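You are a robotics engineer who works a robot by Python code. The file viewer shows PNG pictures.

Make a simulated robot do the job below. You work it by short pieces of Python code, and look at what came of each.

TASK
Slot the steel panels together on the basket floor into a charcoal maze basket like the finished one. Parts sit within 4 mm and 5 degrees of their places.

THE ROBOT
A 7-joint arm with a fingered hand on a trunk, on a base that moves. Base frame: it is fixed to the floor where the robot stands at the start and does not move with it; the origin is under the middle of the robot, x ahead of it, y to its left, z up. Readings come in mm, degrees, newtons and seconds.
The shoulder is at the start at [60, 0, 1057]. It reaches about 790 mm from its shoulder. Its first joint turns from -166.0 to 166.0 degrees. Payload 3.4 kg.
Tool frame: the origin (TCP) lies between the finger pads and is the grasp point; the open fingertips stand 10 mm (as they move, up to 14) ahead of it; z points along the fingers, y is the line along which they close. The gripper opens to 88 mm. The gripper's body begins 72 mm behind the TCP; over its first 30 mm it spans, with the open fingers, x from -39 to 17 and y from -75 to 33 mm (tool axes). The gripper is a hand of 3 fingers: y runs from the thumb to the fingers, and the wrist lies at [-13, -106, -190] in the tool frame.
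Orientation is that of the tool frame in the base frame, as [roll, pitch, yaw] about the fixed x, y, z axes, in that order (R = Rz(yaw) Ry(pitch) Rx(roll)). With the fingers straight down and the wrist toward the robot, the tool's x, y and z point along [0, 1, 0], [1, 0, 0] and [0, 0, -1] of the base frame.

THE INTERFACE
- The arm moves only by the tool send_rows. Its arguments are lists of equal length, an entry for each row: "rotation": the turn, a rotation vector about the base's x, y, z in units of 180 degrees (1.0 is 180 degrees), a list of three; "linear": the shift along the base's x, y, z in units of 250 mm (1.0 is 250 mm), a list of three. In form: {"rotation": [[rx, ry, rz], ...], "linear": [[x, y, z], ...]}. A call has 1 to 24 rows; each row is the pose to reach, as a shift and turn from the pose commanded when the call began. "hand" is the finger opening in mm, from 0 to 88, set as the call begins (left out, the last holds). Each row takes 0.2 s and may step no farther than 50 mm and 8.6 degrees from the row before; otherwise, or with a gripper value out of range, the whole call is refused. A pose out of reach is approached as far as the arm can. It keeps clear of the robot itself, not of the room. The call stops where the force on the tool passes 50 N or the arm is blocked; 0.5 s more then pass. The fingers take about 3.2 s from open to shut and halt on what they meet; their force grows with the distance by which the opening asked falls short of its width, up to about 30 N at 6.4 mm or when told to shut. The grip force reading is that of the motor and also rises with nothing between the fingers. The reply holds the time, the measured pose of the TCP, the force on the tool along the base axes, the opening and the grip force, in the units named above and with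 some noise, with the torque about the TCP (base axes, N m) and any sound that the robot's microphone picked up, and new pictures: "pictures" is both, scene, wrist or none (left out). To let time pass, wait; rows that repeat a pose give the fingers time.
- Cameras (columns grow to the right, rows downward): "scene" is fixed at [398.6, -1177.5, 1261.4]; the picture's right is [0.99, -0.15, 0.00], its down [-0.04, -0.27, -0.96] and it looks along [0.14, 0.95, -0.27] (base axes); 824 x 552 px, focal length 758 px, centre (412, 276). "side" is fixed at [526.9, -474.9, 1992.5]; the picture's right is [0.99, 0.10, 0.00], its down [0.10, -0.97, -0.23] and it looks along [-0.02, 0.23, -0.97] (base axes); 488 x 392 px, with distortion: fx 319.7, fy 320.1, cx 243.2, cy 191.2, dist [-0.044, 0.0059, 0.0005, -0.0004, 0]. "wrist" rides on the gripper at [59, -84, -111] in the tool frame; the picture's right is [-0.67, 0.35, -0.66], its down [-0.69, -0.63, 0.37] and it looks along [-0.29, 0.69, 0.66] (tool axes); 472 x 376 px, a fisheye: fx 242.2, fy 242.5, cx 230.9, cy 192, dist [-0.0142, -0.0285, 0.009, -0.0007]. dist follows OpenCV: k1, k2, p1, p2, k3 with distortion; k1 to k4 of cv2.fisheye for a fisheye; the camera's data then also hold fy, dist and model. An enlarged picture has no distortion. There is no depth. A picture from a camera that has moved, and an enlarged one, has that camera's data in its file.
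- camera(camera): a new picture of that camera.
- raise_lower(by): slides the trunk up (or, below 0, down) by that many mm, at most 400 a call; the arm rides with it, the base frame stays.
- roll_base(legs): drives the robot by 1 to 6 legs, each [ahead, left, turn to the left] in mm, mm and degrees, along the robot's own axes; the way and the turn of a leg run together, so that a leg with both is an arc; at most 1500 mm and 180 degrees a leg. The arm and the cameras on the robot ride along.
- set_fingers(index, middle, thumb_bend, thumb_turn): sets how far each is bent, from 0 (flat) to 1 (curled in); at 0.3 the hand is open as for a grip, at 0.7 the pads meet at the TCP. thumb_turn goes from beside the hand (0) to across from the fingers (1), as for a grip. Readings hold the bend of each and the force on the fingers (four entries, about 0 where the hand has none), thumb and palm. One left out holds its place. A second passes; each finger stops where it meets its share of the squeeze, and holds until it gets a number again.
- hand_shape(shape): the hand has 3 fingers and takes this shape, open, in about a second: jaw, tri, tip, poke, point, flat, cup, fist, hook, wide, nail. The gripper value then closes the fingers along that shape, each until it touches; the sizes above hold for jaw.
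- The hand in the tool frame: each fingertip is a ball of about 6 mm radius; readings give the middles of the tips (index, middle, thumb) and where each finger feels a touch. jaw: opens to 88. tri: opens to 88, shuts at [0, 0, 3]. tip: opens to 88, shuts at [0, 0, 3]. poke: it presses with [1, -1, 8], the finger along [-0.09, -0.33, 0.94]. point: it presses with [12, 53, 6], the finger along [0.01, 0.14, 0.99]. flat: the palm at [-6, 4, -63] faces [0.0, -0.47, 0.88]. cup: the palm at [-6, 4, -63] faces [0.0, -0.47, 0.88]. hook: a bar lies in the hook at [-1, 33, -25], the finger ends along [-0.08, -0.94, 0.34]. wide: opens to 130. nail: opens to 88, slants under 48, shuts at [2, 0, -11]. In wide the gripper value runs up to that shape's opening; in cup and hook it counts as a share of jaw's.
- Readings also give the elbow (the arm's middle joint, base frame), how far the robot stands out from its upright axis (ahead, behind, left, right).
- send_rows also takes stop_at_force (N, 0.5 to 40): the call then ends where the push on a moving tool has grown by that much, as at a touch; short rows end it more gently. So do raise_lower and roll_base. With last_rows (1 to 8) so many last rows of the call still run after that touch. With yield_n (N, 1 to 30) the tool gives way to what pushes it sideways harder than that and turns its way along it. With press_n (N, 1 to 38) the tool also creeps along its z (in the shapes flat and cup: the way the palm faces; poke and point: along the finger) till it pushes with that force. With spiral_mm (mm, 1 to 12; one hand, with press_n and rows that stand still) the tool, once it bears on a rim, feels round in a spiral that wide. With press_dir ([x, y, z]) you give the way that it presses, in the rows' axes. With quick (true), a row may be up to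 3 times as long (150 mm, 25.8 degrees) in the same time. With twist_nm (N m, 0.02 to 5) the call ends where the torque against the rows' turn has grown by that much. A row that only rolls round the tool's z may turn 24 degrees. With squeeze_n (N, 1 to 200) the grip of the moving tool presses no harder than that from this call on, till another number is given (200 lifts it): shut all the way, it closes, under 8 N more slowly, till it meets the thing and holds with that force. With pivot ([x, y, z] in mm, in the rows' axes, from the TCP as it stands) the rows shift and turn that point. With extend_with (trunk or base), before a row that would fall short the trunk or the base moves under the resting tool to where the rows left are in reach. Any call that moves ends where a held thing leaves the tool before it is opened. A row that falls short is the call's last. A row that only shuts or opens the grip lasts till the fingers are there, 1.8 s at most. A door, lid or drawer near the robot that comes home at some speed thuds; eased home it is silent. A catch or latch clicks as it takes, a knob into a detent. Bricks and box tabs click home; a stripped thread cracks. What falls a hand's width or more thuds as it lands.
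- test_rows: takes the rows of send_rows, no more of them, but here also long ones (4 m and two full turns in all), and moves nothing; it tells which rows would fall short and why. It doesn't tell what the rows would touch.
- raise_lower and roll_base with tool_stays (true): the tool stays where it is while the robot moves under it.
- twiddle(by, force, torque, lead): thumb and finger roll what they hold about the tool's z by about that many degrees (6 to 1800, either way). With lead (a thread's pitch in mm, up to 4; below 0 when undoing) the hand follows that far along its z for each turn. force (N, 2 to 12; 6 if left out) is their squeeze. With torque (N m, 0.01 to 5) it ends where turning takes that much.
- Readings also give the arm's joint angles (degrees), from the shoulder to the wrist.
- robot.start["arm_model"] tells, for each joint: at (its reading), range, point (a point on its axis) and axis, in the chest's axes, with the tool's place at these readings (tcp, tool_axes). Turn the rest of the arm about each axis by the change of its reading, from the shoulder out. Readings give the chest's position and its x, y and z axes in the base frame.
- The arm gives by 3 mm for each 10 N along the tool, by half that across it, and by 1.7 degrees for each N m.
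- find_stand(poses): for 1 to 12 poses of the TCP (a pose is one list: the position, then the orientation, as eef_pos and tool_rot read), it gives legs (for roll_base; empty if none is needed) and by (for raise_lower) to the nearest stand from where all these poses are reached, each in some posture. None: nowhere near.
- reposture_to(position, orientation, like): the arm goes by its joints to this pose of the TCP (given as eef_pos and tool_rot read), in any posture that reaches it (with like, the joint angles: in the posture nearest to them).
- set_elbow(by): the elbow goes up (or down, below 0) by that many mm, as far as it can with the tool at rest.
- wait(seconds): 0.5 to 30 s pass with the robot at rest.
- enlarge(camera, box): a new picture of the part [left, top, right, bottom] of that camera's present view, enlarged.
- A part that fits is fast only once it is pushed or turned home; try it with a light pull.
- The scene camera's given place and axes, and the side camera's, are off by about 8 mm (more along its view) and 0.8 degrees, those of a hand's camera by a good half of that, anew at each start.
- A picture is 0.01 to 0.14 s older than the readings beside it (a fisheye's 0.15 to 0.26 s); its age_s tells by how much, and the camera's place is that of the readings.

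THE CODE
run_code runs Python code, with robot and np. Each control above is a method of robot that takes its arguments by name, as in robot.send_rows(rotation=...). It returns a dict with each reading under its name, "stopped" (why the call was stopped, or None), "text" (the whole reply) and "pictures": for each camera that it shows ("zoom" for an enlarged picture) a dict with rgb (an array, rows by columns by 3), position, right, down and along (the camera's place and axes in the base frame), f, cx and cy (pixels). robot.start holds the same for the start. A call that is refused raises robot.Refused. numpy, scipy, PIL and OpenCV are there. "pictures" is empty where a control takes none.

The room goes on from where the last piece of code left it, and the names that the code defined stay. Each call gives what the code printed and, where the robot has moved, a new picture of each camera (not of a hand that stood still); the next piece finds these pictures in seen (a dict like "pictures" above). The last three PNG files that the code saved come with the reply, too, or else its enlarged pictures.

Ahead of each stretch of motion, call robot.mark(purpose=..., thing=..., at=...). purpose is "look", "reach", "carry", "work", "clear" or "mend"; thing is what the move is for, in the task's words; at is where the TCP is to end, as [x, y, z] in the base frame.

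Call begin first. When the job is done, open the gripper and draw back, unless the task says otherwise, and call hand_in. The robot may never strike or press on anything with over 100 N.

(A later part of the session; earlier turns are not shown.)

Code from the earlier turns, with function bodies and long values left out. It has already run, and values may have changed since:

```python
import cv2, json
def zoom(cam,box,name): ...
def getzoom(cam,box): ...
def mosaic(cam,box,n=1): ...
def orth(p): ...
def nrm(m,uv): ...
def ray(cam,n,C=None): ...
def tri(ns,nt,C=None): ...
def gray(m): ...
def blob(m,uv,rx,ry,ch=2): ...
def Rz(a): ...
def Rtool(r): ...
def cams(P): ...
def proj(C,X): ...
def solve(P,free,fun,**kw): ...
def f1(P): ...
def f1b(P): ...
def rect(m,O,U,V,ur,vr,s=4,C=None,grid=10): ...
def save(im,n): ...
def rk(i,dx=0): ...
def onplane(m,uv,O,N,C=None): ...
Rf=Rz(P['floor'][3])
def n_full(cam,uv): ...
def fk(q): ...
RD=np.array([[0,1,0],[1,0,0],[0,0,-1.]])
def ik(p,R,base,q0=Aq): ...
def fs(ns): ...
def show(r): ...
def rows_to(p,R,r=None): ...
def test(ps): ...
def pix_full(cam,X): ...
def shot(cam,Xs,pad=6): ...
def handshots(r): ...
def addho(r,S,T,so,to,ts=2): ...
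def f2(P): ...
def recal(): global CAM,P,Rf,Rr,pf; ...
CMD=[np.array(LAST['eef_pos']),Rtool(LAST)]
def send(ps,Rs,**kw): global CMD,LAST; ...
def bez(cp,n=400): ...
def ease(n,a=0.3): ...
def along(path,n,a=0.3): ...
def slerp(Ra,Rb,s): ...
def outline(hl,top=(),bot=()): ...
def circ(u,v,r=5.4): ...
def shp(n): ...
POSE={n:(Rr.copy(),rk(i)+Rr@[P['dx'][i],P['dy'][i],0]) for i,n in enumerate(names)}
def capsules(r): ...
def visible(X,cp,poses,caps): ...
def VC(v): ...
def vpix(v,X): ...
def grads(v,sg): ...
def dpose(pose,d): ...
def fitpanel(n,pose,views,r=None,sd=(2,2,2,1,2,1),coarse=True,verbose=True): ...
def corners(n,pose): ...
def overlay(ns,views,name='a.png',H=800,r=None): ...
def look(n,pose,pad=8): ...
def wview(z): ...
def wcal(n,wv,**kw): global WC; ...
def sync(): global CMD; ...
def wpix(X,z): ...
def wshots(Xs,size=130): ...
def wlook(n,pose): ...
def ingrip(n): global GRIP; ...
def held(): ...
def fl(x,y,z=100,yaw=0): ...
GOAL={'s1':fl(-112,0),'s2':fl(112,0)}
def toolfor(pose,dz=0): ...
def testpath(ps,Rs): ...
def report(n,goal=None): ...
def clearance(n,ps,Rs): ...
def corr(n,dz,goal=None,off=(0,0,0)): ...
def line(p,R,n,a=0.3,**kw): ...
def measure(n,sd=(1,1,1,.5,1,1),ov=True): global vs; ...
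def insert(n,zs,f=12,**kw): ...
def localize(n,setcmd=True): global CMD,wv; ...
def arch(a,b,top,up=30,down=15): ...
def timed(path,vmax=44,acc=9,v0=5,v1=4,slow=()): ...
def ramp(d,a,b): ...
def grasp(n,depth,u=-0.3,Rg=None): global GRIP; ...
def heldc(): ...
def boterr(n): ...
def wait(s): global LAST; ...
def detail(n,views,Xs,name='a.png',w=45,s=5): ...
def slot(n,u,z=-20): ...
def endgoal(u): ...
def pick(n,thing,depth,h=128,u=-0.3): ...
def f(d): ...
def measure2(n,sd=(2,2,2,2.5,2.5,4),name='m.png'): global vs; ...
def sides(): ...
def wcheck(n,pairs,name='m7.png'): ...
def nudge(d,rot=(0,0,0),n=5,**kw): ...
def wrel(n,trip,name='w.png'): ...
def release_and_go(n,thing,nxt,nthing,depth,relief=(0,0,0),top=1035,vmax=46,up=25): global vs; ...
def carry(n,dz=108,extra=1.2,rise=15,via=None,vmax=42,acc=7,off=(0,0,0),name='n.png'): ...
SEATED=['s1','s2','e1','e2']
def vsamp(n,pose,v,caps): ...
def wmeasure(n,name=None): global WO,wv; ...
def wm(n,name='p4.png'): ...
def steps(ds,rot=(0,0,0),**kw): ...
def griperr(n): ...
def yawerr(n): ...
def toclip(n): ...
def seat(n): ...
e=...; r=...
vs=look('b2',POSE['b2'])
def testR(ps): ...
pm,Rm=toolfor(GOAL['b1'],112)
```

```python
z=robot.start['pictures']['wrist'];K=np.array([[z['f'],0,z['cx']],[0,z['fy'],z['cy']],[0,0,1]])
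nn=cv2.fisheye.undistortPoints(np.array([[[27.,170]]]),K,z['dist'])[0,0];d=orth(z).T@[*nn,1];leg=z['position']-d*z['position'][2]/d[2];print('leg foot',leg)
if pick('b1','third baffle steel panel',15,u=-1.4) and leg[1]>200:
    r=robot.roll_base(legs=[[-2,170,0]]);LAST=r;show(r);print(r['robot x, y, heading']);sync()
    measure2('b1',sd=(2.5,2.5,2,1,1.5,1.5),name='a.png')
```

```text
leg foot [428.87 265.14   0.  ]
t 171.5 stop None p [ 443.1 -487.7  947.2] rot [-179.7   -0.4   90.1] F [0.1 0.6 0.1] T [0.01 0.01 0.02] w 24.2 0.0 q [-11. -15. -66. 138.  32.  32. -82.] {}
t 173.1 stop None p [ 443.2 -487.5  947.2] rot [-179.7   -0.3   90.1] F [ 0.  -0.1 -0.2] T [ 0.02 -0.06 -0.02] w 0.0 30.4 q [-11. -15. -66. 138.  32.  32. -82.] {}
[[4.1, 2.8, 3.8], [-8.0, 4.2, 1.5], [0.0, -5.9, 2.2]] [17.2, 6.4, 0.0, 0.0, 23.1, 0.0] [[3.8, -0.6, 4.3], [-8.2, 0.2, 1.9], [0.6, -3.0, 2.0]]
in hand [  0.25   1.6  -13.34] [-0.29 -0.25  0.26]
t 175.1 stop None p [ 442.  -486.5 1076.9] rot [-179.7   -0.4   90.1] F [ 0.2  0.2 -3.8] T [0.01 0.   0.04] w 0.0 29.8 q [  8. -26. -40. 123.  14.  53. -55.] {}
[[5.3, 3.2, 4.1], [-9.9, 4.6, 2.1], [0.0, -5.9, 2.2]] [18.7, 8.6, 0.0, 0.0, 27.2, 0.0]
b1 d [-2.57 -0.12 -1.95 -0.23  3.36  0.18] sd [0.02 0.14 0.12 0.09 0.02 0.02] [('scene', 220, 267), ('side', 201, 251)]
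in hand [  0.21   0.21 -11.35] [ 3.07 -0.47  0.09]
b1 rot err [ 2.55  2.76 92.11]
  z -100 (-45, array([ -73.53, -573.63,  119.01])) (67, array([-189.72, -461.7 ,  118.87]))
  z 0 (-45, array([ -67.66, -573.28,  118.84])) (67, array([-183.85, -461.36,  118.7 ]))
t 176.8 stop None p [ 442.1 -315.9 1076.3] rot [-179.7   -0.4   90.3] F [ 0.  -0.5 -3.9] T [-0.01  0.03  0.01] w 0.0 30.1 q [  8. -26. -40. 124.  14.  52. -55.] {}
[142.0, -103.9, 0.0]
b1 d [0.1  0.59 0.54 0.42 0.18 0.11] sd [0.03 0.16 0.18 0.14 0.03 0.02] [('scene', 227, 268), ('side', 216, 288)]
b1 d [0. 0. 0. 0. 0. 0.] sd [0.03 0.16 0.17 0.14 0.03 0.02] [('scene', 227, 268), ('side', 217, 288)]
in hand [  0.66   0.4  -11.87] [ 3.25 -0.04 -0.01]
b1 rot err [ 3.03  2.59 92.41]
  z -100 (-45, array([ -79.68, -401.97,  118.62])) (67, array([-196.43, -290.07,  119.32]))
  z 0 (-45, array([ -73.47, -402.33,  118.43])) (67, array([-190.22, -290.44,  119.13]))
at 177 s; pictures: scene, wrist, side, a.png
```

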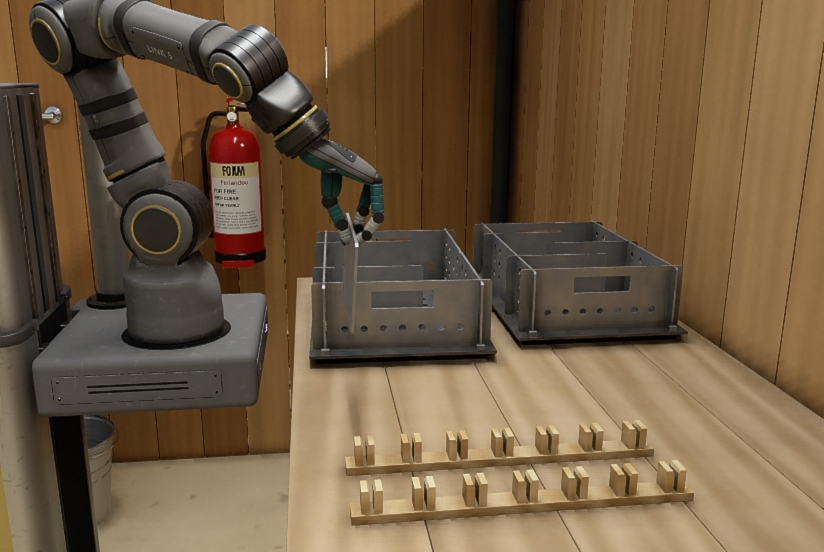

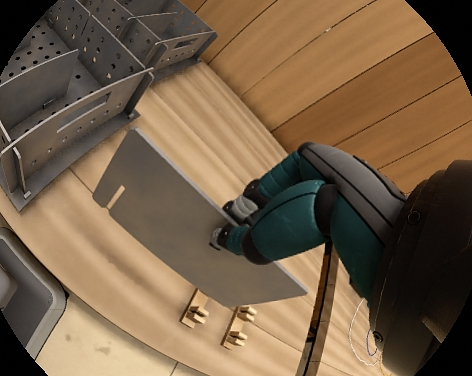

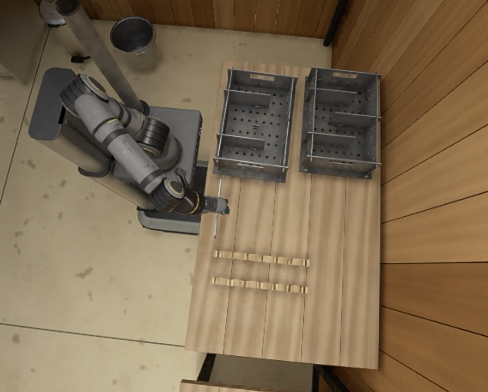

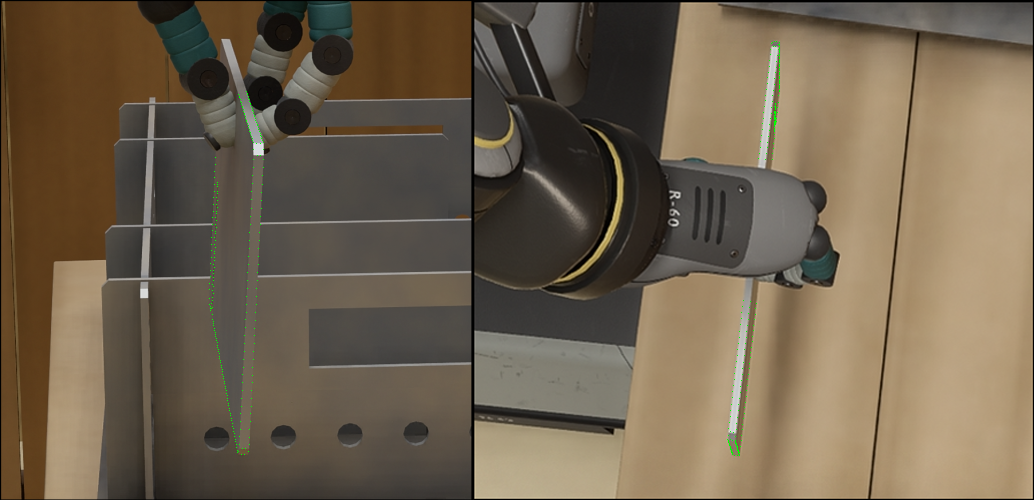

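```python
if carry('b1',dz=109,extra=1.3,vmax=26,acc=4,off=(6,-0.5,0),name='a.png'):
    e=wm('b1')
```

```text
20
every row is in reach max step 25.9
clear [86. 81. 76. 64. 47. 31. 24. 24. 24. 25. 25. 25. 23. 21. 19. 17. 15. 13. 11.  9.]
t 182.6 stop None p [ 579.8   35.6 1065.7] rot [175.1  -0.2  -2.1] F [-0.9 -0.5 -4.2] T [ 0.01 -0.01  0.03] w 0.0 30.0 q [102. -42. 112.  77.  -2.  97. 105.] {}
[[5.3, 3.2, 4.1], [-9.3, 3.5, 2.2], [0.0, -5.9, 2.2]]
b1 d [-0.59 -0.2   1.67 -1.21  0.8  -1.  ] sd [0.07 0.04 0.04 0.03 0.1  0.07] [('scene', 276, 352), ('side', 285, 304)]
b1 d [-0.  0. -0. -0.  0. -0.] sd [0.07 0.04 0.04 0.03 0.1  0.07] [('scene', 276, 352), ('side', 286, 304)]
in hand [  0.87   0.19 -13.55] [ 4.05 -1.28  0.96]
b1 rot err [-0.84  1.04 -0.99]
  z -100 (-45, array([  2.81,  -1.32, 110.59])) (67, array([  2.77,  -3.27, 108.58]))
  z 0 (-45, array([  4.63,   0.14, 110.57])) (67, array([  4.6 ,  -1.82, 108.55]))
w d [-0.54 -0.16  2.32 -0.14 -0.13 -0.06] sd [0.14 0.13 0.14 0.02 0.03 0.02] [('wrist', 212, 329), ('wrist', 180, 206), ('wrist', 177, 228), ('wrist', 589, 854), ('wrist', 460, 634)]
b1 d [-1.99  0.36 -0.65  0.24  0.42  0.17] sd [0.08 0.06 0.09 0.05 0.04 0.05] [('wrist', 147, 165), ('wrist', 79, 80), ('wrist', 88, 97)]
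HANDCAM b1 rot err [-0.42  0.8  -0.82]
  z -100 (-45, array([  3.53,   1.11, 109.71])) (67, array([  3.51,  -0.51, 108.16]))
  z 0 (-45, array([  4.92,   1.83, 109.7 ])) (67, array([  4.9 ,   0.22, 108.15]))
in hand [  1.17  -1.69 -13.03] [ 4.48 -1.03  0.8 ]
at 183 s; pictures: scene, wrist, side, a.png, p4.png
```

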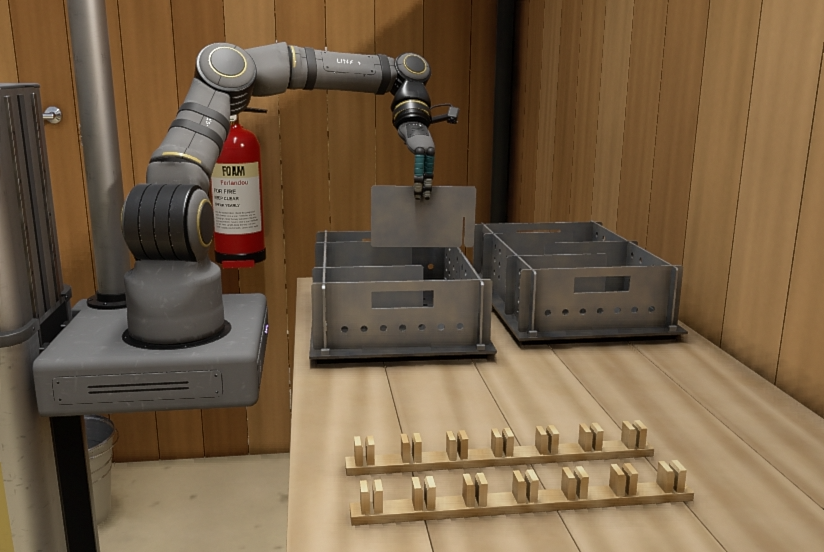

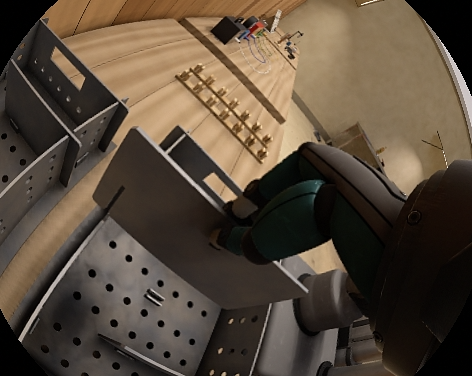

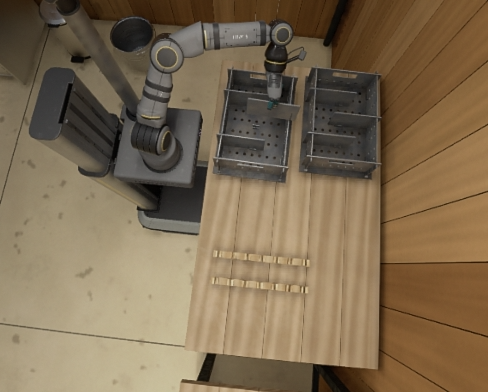

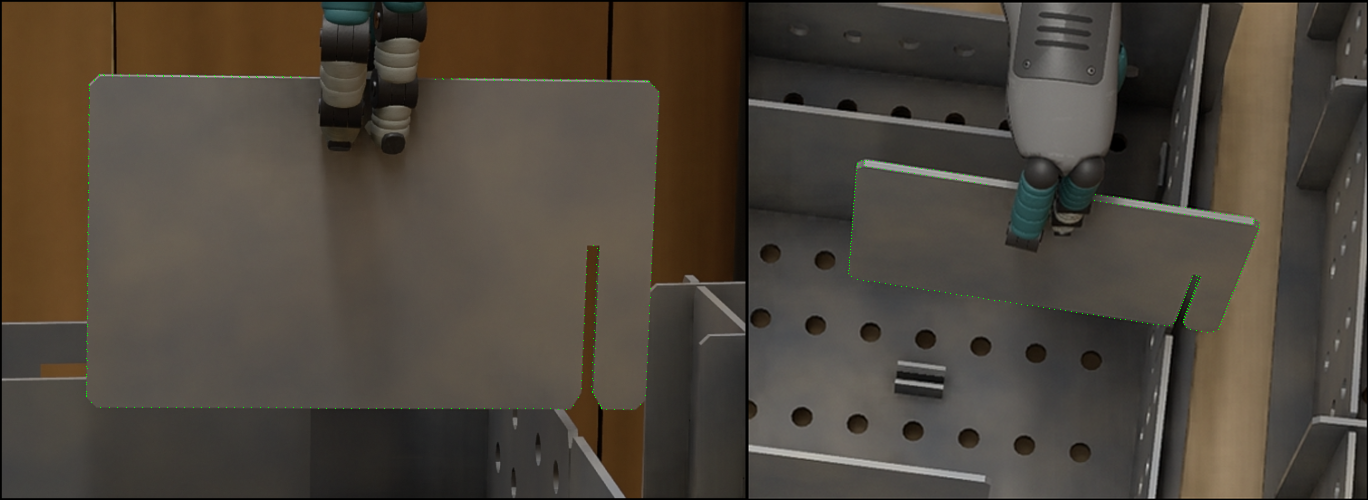

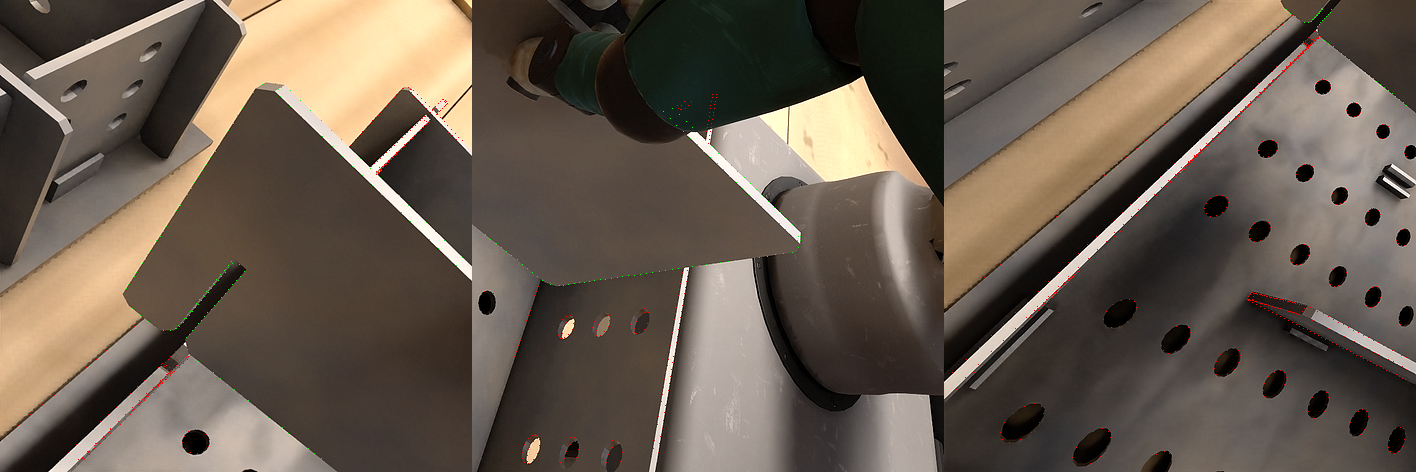

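```python
r=nudge((1.9,0.2,-6.6),(0.3,-0.6,0.7),n=5)
measure2('b1',sd=(1,1,1,.7,1,1),name='a.png');ef=boterr('b1')
e=wm('b1')
print(testR([(np.array(LAST['eef_pos'])-[0,0,z],Rtool(LAST)) for z in (30,60,106)]))
```

```text
t 183.9 stop None p [ 583.    35.2 1058.9] rot [175.4  -0.7  -1.8] F [ 0.9  0.2 -3.8] T [0.02 0.03 0.01] w 0.0 30.1 q [102. -42. 112.  78.  -2.  95. 105.] {}
b1 d [ 0.87 -0.12  0.89 -0.36 -0.54 -0.04] sd [0.07 0.04 0.04 0.03 0.09 0.07] [('scene', 254, 352), ('side', 258, 302)]
b1 d [-0.  0. -0.  0.  0. -0.] sd [0.07 0.04 0.04 0.03 0.09 0.07] [('scene', 254, 352), ('side', 258, 302)]
in hand [  1.18  -0.94 -13.86] [ 3.94 -1.39  0.82]
b1 rot err [-0.66  0.66 -0.56]
  z -100 (-45, array([  6.86,  -0.54, 103.72])) (67, array([  6.84,  -1.63, 102.44]))
  z 0 (-45, array([  8.01,   0.6 , 103.71])) (67, array([  8.  ,  -0.49, 102.43]))
w d [-1.02 -0.72  4.62  0.46 -0.09 -0.07] sd [0.15 0.13 0.15 0.03 0.03 0.02] [('wrist', 236, 325), ('wrist', 172, 179), ('wrist', 160, 256), ('wrist', 567, 802), ('wrist', 428, 590)]
b1 d [-1.   -0.77 -0.15  0.42  0.01  0.23] sd [0.07 0.06 0.09 0.05 0.04 0.04] [('wrist', 147, 165), ('wrist', 76, 78), ('wrist', 89, 100)]
HANDCAM b1 rot err [-0.65  0.24 -0.32]
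  z -100 (-45, array([  6.67,   0.29, 103.24])) (67, array([  6.67,  -0.34, 102.77]))
  z 0 (-45, array([  7.1 ,   1.42, 103.23])) (67, array([  7.09,   0.79, 102.76]))
in hand [  0.27  -1.96 -13.81] [ 3.95 -0.97  0.6 ]
every row is in reach
at 184 s; pictures: scene, wrist, side, a.png, p4.png
```

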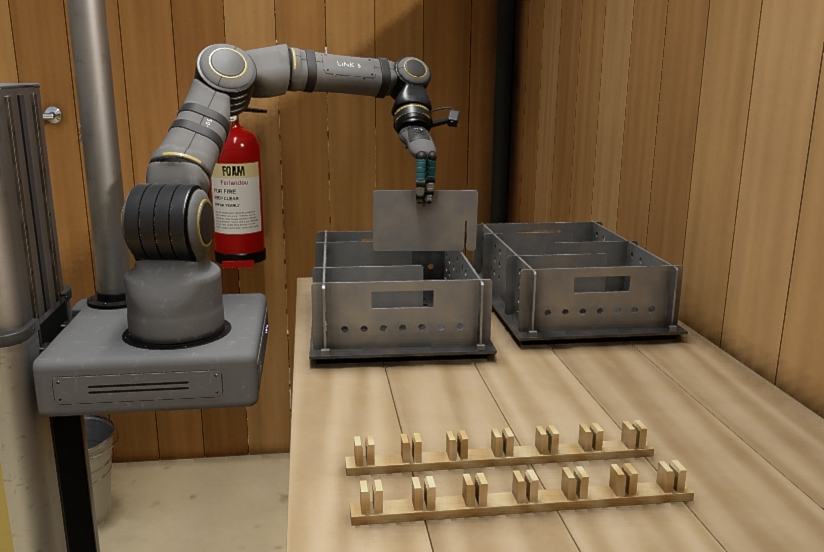

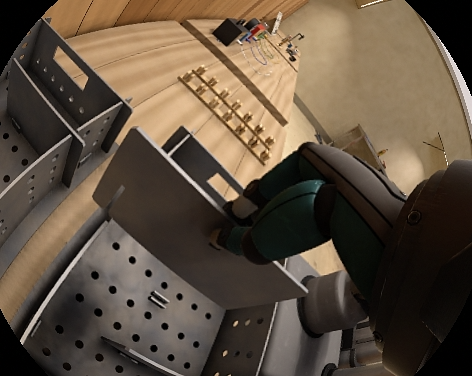

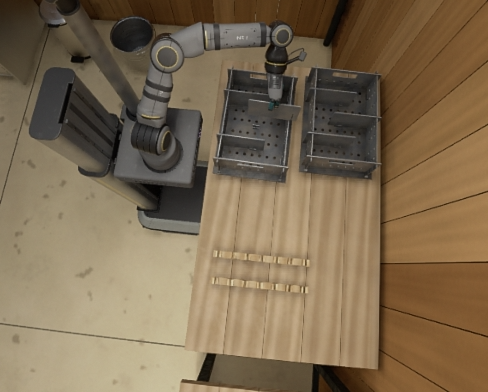

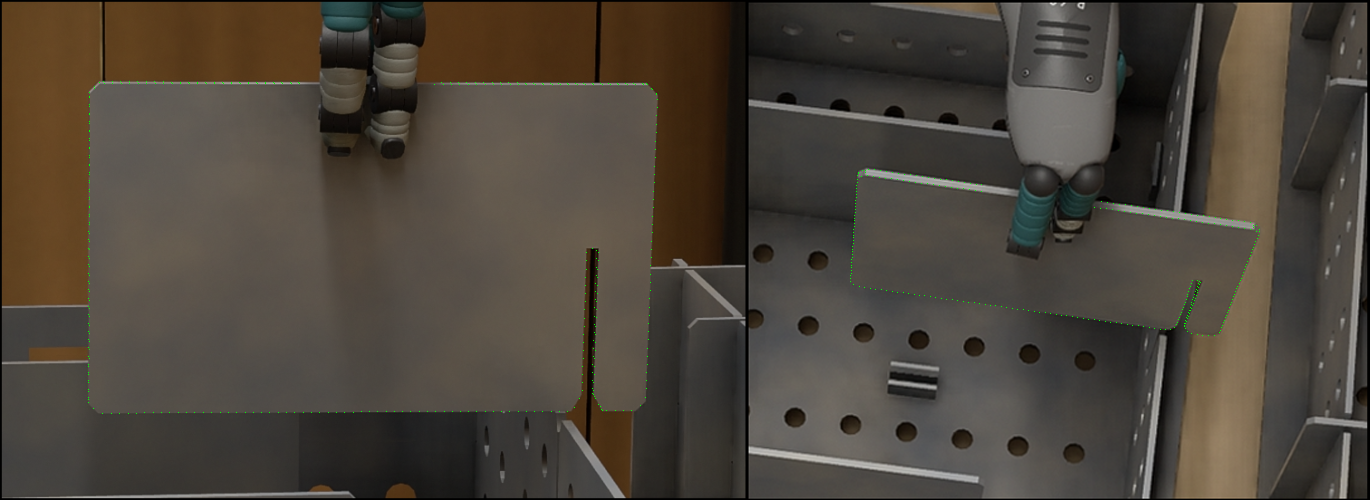

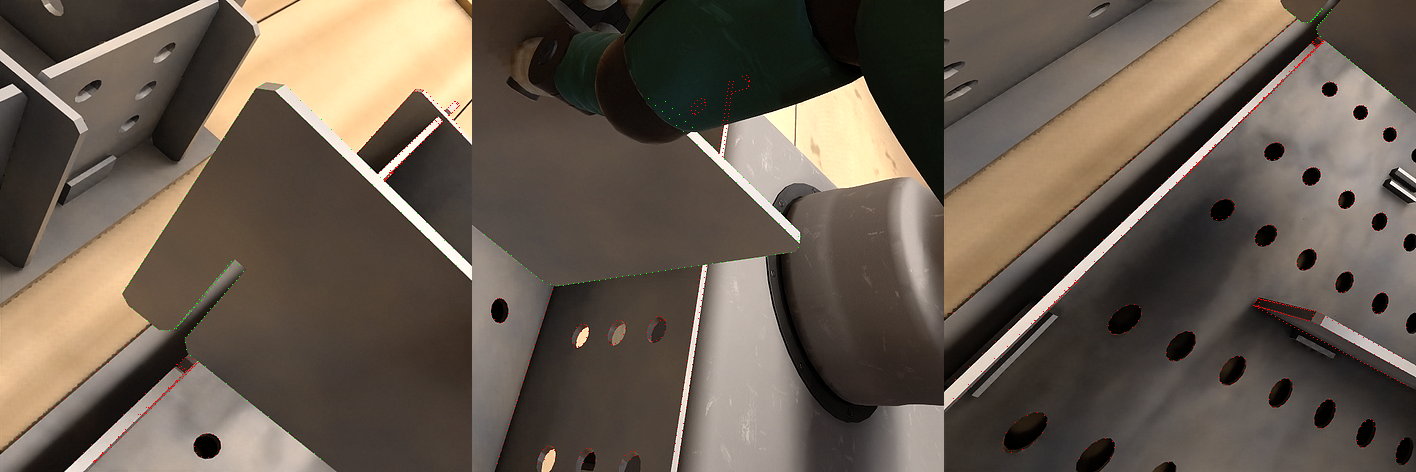

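```python
r=steps([(0,-0.1,-1.2),(-0.1,-0.2,-4),(-0.3,-0.3,-7.5),(-0.6,-0.4,-11.5),(-0.8,-0.4,-14.5),(-0.9,-0.4,-16)],rot=(0.3,0,0),stop_at_force=3.5)
e=wm('b1')
if not r['stopped'] and e[1,2]<91 and abs(e[1,1])<1.4:
    r=nudge((-e[1,0]+0.6,-griperr('b1')[1]*0.6,53.5-e[1,2]),n=9,stop_at_force=4)
    measure2('b1',sd=(1,1,1,.7,1,1),name='a.png')
    e=wm('b1');print(griperr('b1'))
```

```text
t 185.5 stop None p [ 580.9   35.3 1044.1] rot [175.9  -0.8  -1.6] F [-0.5  0.5 -4.3] T [0.   0.   0.03] w 0.0 29.9 q [101. -42. 112.  81.  -1.  93. 106.] {}
w d [-0.81 -0.88  2.49  0.46 -0.13 -0.01] sd [0.16 0.11 0.14 0.02 0.03 0.01] [('wrist', 220, 367), ('wrist', 168, 173), ('wrist', 161, 277), ('wrist', 451, 737), ('wrist', 399, 545)]
b1 d [ 0.66  1.5  -0.41  0.05  0.58 -0.53] sd [0.07 0.06 0.08 0.05 0.04 0.05] [('wrist', 145, 164), ('wrist', 77, 79), ('wrist', 87, 97)]
HANDCAM b1 rot err [ 0.43  0.1  -0.64]
  z -100 (-45, array([ 6.28,  1.46, 87.94])) (67, array([ 6.27,  0.21, 87.75]))
  z 0 (-45, array([ 6.44,  0.71, 87.94])) (67, array([ 6.44, -0.54, 87.74]))
in hand [  1.74  -1.11 -13.32] [ 4.53 -0.94  1.13]
t 187.8 stop None p [ 575.9   35.3 1009.7] rot [175.9  -0.8  -1.6] F [-0.1  0.3 -3.9] T [0.02 0.   0.02] w 0.0 30.2 q [ 99. -43. 114.  86.   0.  88. 109.] {}
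b1 d [ 0.87  0.25 -0.59 -0.2  -0.06  0.46] sd [0.07 0.05 0.05 0.05 0.08 0.07] [('scene', 143, 230), ('side', 238, 264)]
b1 d [ 0.  0.  0. -0. -0.  0.] sd [0.07 0.05 0.05 0.05 0.08 0.07] [('scene', 143, 230), ('side', 239, 264)]
in hand [  2.04  -0.31 -12.65] [ 4.47 -1.12  0.67]
b1 rot err [ 0.38  0.3  -0.18]
  z -100 (-45, array([ 1.24, -0.03, 53.1 ])) (67, array([ 1.24, -0.39, 52.52]))
  z 0 (-45, array([ 1.76, -0.69, 53.1 ])) (67, array([ 1.75, -1.04, 52.51]))
w d [-0.58  1.59  3.1   0.42 -0.13 -0.06] sd [0.1  0.11 0.14 0.03 0.03 0.01] [('wrist', 269, 407), ('wrist', 127, 127), ('wrist', 195, 326), ('wrist', 377, 614), ('wrist', 285, 430)]
b1 d [-0.42  0.02  0.33  0.27  0.    0.34] sd [0.1  0.06 0.11 0.05 0.05 0.05] [('wrist', 120, 142), ('wrist', 77, 79), ('wrist', 82, 94)]
HANDCAM b1 rot err [0.38 0.03 0.16]
  z -100 (-45, array([ 1.64,  0.12, 53.22])) (67, array([ 1.64,  0.43, 53.17]))
  z 0 (-45, array([ 1.68, -0.54, 53.22])) (67, array([ 1.68, -0.23, 53.17]))
in hand [  1.97  -0.7  -13.02] [ 4.48 -0.84  0.33]
[ 1.68 -0.3  53.2 ]
at 188 s; pictures: scene, wrist, side, a.png, p4.png
```

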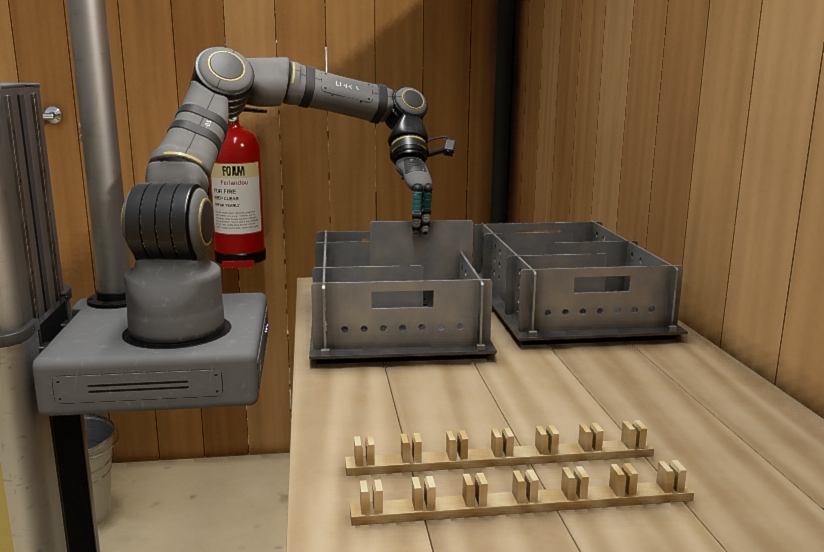

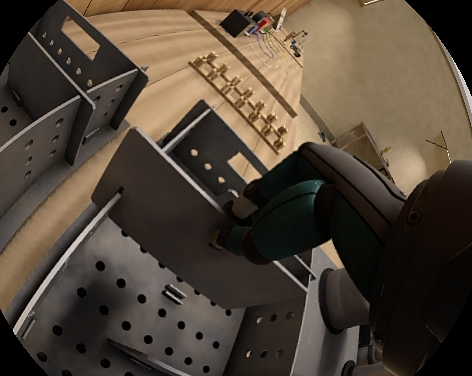

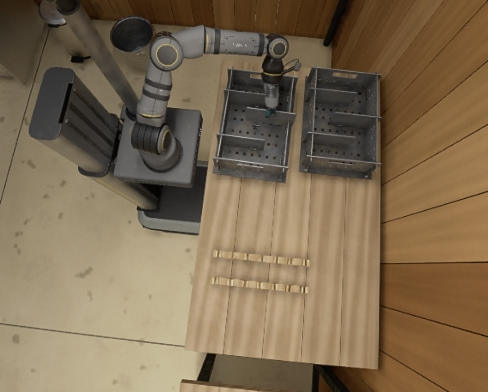

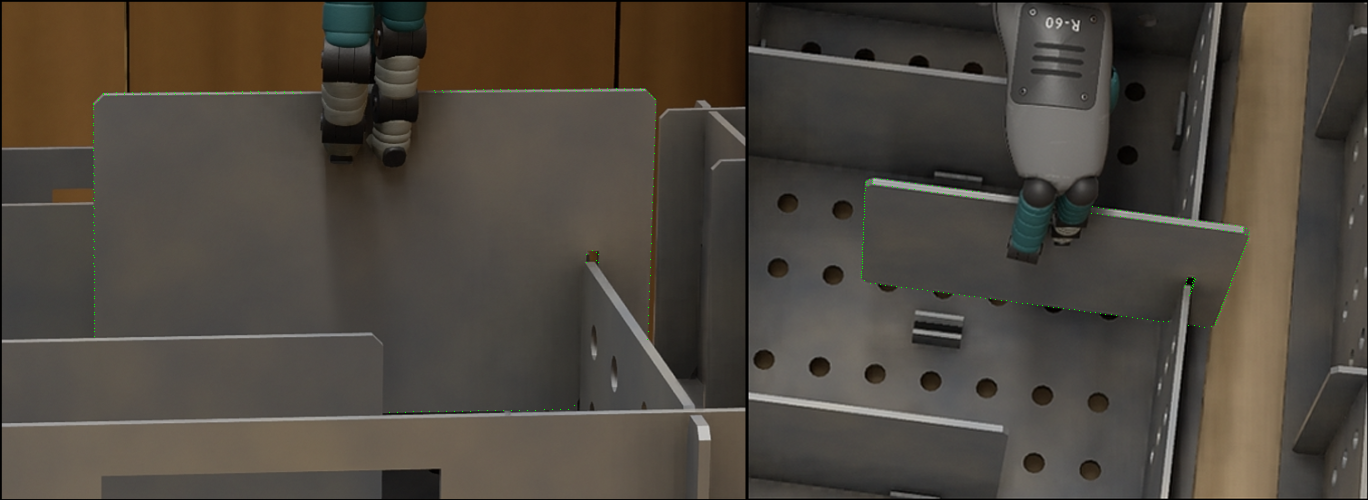

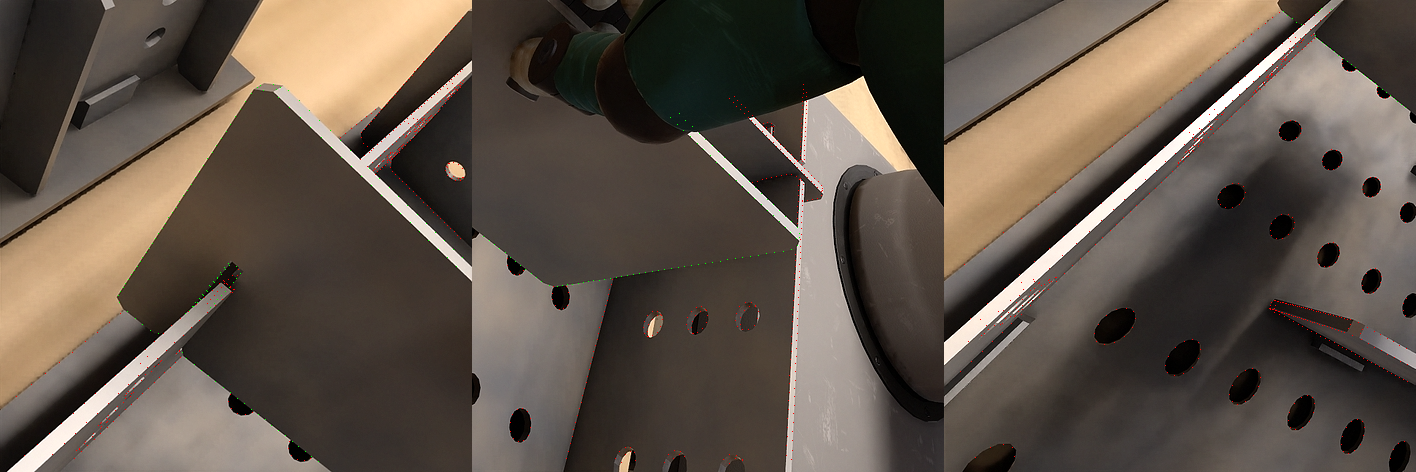

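```python
r=steps([(-x,0,-z) for x,z in ((0.6,1.3),(1,4.2),(1,7.7),(1,11.7),(1,16),(1,20.5),(1,25),(1,29),(1,31.8),(1,33))],stop_at_force=9)
e=wm('b1');print(griperr('b1'))
if not r['stopped'] and np.abs(e[:,:2]).max()<2.2 and e[:,2].max()<24:
    r,e=seat('b1')
```

```text
t 190.2 stop None p [573.7  35.2 977.7] rot [175.9  -0.8  -1.7] F [ 1.3  1.2 -3.6] T [ 0.02 -0.01  0.02] w 0.0 30.2 q [ 99. -46. 115.  89.   2.  83. 110.] {}
w d [-0.76 -0.17  1.52  0.45 -0.15 -0.04] sd [0.07 0.09 0.11 0.03 0.02 0.01] [('wrist', 253, 368), ('wrist', 72, 86), ('wrist', 83, 166), ('wrist', 313, 483), ('wrist', 200, 332)]
b1 d [ 0.46 -0.17 -0.46  0.44 -0.18  0.86] sd [0.09 0.06 0.1  0.05 0.04 0.05] [('wrist', 117, 124), ('wrist', 78, 79), ('wrist', 86, 95)]
HANDCAM b1 rot err [ 0.2  -0.42  0.92]
  z -100 (-45, array([-0.1 , -1.36, 20.41])) (67, array([-0.11,  0.44, 21.23]))
  z 0 (-45, array([-0.82, -1.72, 20.4 ])) (67, array([-0.84,  0.08, 21.22]))
in hand [  1.64  -0.34 -12.53] [ 4.3  -0.36 -0.51]
[-0.71 -0.94 20.73]
t 192.2 stop None p [575.8  36.2 955.9] rot [175.9  -0.9  -1.7] F [-1.  -0.7  4.7] T [-0.04  0.02  0.01] w 0.0 30.2 q [100. -48. 117.  90.   4.  81. 111.] {}
w d [-0.18 -1.17  1.8   0.55 -0.03  0.11] sd [0.06 0.08 0.11 0.03 0.02 0.01] [('wrist', 248, 347), ('wrist', 69, 74), ('wrist', 69, 149), ('wrist', 261, 398), ('wrist', 166, 285)]
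b1 d [-0.74 -1.03  1.53 -0.4  -0.71 -0.87] sd [0.08 0.06 0.09 0.05 0.04 0.05] [('wrist', 102, 105), ('wrist', 64, 79), ('wrist', 84, 98)]
HANDCAM b1 rot err [-0.51 -0.12  0.05]
  z -100 (-45, array([0.5 , 0.11, 0.37])) (67, array([0.5 , 0.22, 0.6 ]))
  z 0 (-45, array([0.3 , 1.01, 0.36])) (67, array([0.3 , 1.11, 0.59]))
in hand [  0.76  -1.2  -14.13] [ 3.59 -0.8   0.34]
at 192 s; pictures: scene, wrist, side, p4.png
```

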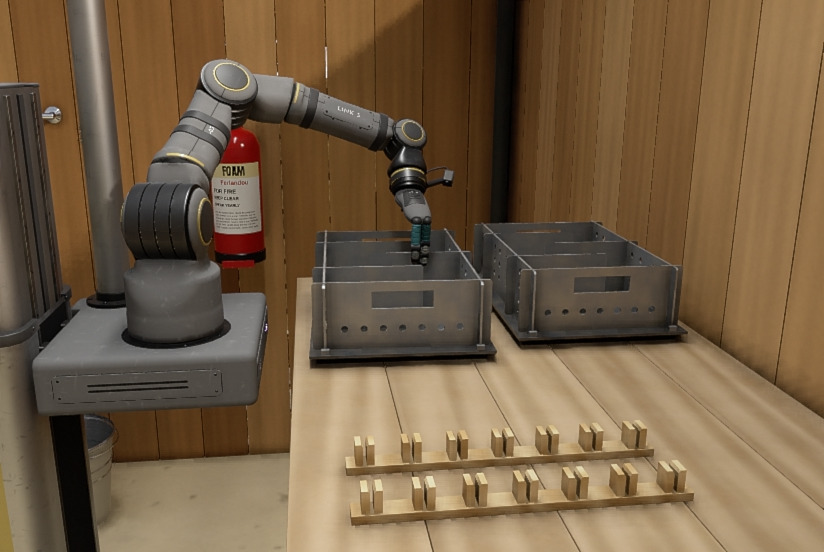

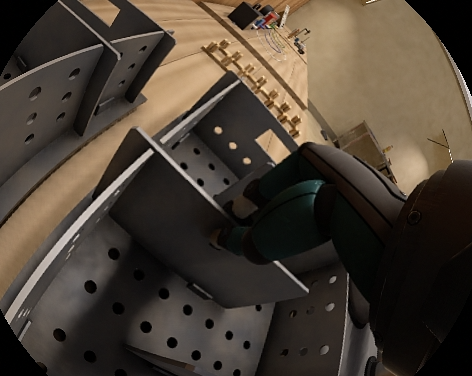

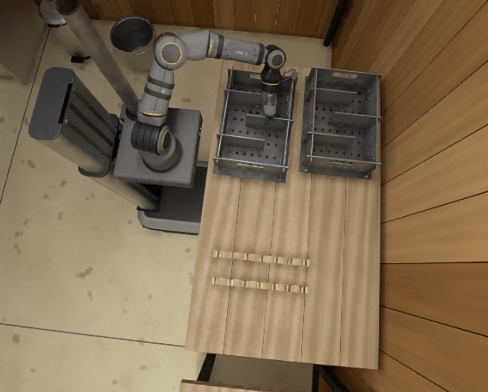

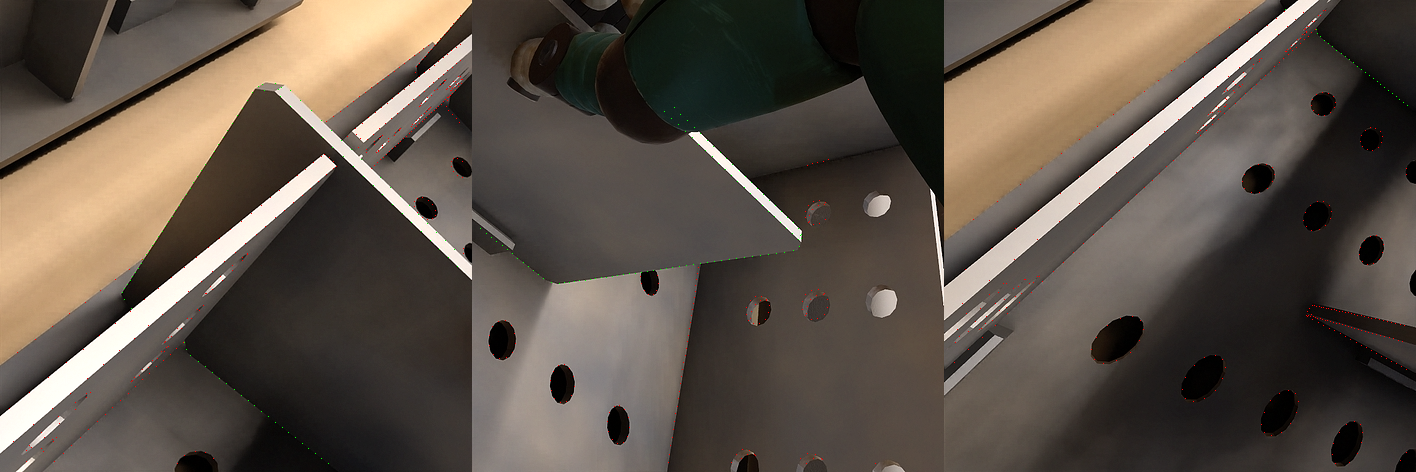

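```python
end=np.array([400,40,1150.])
robot.mark(purpose='clear',thing='third baffle steel panel',at=end.tolist())
r=send([CMD[0]+Rf@[0,-0.4,1.0]],[CMD[1]],hand=30)
a=CMD[0].copy();a1=a+[0,0,35]
ps,d=timed(np.vstack([bez([a,a1]),bez([a1,[a[0],a[1],1110],end])[1:]]),vmax=42,acc=10)
if r['gripper_width']>20 and testpath(ps,[CMD[1]]*len(ps)):
    r=send(ps,[CMD[1]]*len(ps))
FS=mosaic('scene',[295,212,700,372]);FT2=mosaic('side',[205,60,390,190])
NOM={'s1':fl(-112,0),'s2':fl(112,0),'e2':fl(0,172,yaw=90),'e1':fl(0,-172,yaw=90),'b3':fl(-45,86,yaw=90),'b2':fl(-45,-86,yaw=90),'b1':fl(45,0,yaw=-90)}
for n in NOM: POSE[n]=fitpanel(n,NOM[n],[FS,FT2],sd=(.8,.8,.8,.3,.4,.3))
save(FS['rgb'][:,:],'f1.png');save(cv2.resize(FS['rgb'],None,fx=0.7,fy=0.7,interpolation=cv2.INTER_AREA),'f1.png');save(FT2['rgb'],'f2.png')
```

```text
t 193.0 stop None p [575.9  36.4 956.1] rot [175.9  -0.8  -1.7] F [-0.5 -1.1  0.8] T [ 0.   -0.01  0.  ] w 1.0 0.1 q [100. -48. 117.  90.   4.  81. 111.] {}
s1 d [-0.33  0.1   0.12  0.02  0.03 -0.01] sd [0.02 0.15 0.09 0.03 0.04 0.01] [('scene', 388, 500), ('side', 525, 771)]
s2 d [ 0.23 -0.54 -0.02  0.01  0.13  0.06] sd [0.04 0.18 0.06 0.02 0.05 0.01] [('scene', 445, 479), ('side', 440, 726)]
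e2 d [-0.39 -0.02  0.02 -0.04  0.13 -0.26] sd [0.21 0.09 0.07 0.04 0.2  0.13] [('scene', 141, 225), ('side', 168, 222)]
e1 d [-0.53 -0.09  0.03 -0.01  0.15 -0.28] sd [0.04 0.03 0.02 0.02 0.05 0.03] [('scene', 609, 708), ('side', 591, 661)]
b3 d [-0.07  0.75  0.11  0.04  0.14  0.06] sd [0.09 0.08 0.06 0.06 0.1  0.12] [('scene', 84, 148), ('side', 176, 190)]
b2 d [-0.42  0.7   0.09 -0.01  0.1  -0.13] sd [0.06 0.06 0.04 0.04 0.06 0.07] [('scene', 161, 194), ('side', 278, 297)]
b1 d [ 0.4   0.61  0.12 -0.02 -0.06  0.05] sd [0.08 0.07 0.05 0.05 0.09 0.08] [('scene', 86, 133), ('side', 212, 243)]
at 193 s; pictures: scene, wrist, side, f1.png, f2.png
```

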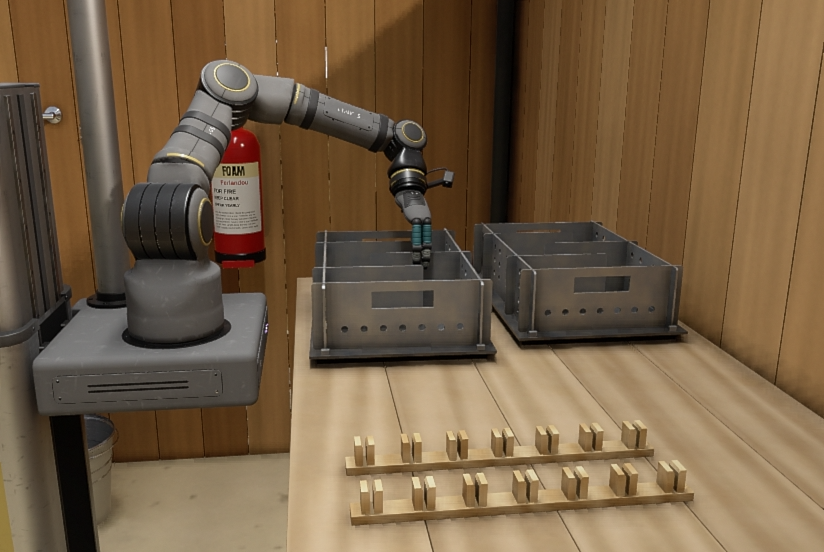

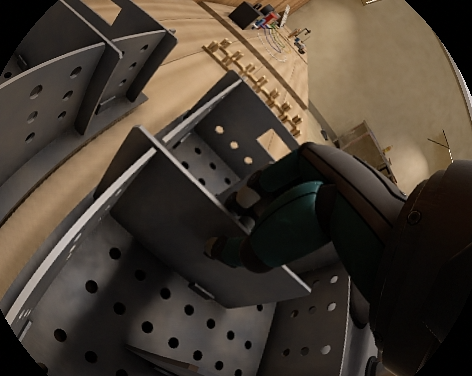

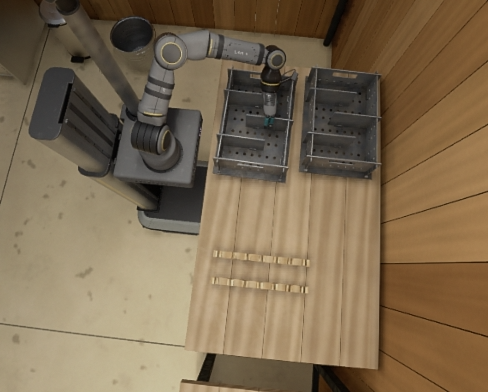

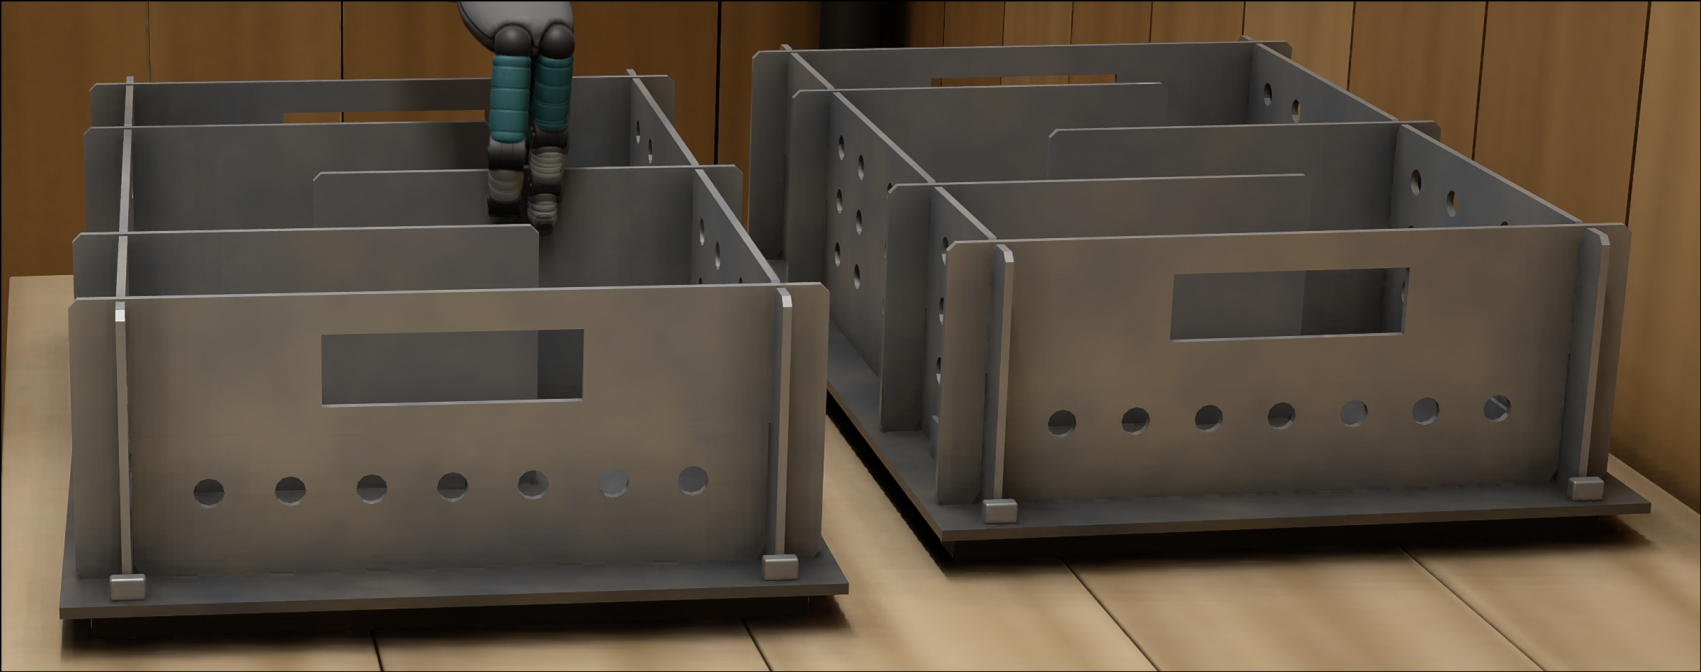

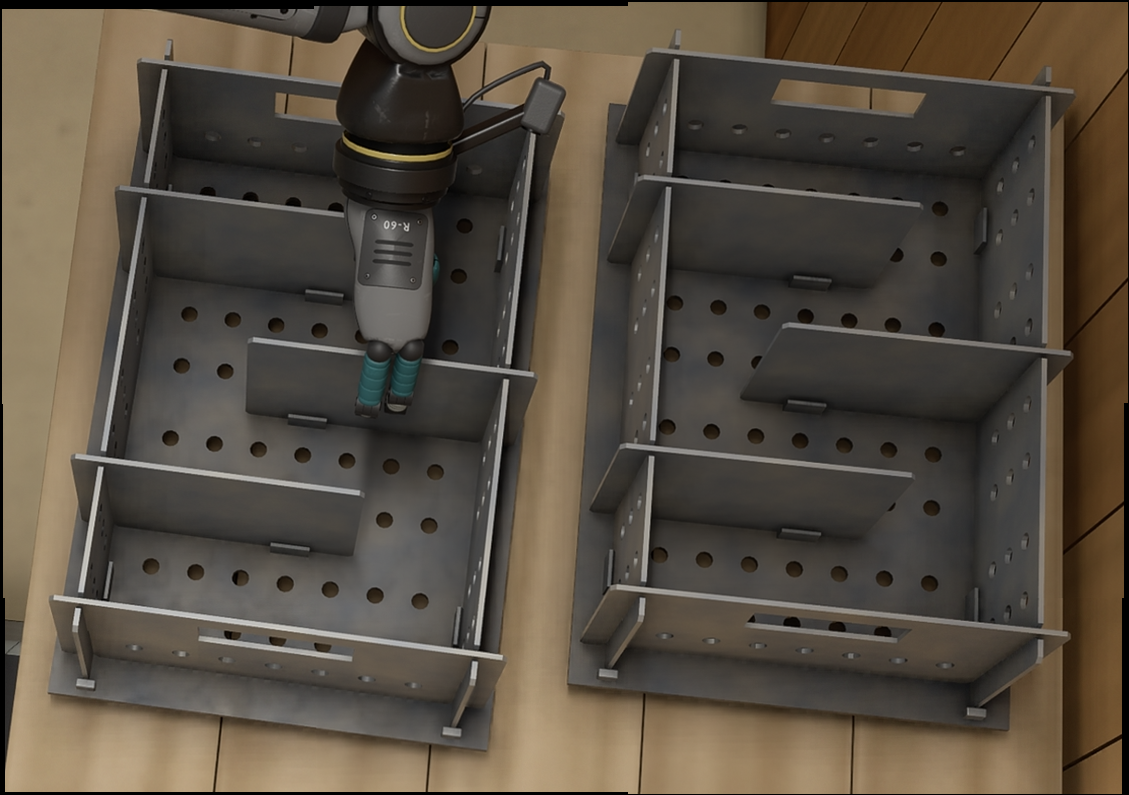

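```python
print(LAST['fingertips'],LAST['finger forces'],LAST['bend'])
wait(0.5);print(LAST['fingertips'],LAST['finger forces'],LAST['bend'])
```

```text
[[5.5, 4.1, 3.7], [-10.0, 5.4, 1.7], [0.2, -9.4, 1.8]] [2.3, 0.1, 0.0, 0.1, 0.7, 0.1] [0.67, 0.71, 0.67, 1.0]
t 194.0 stop None p [575.3  37.4 954.6] rot [175.9  -0.8  -1.7] F [-0.6  0.1 -0.3] T [ 0.   -0.02  0.  ] w 29.7 0.0 q [100. -49. 117.  90.   4.  81. 111.] {}
[[4.8, 20.3, 4.3], [-9.0, 21.5, 3.4], [-0.2, -22.1, 1.7]] [0.0, 0.0, 0.0, 0.0, 0.0, 0.0] [0.56, 0.57, 0.56, 1.0]
at 194 s; pictures: scene, wrist, side
```

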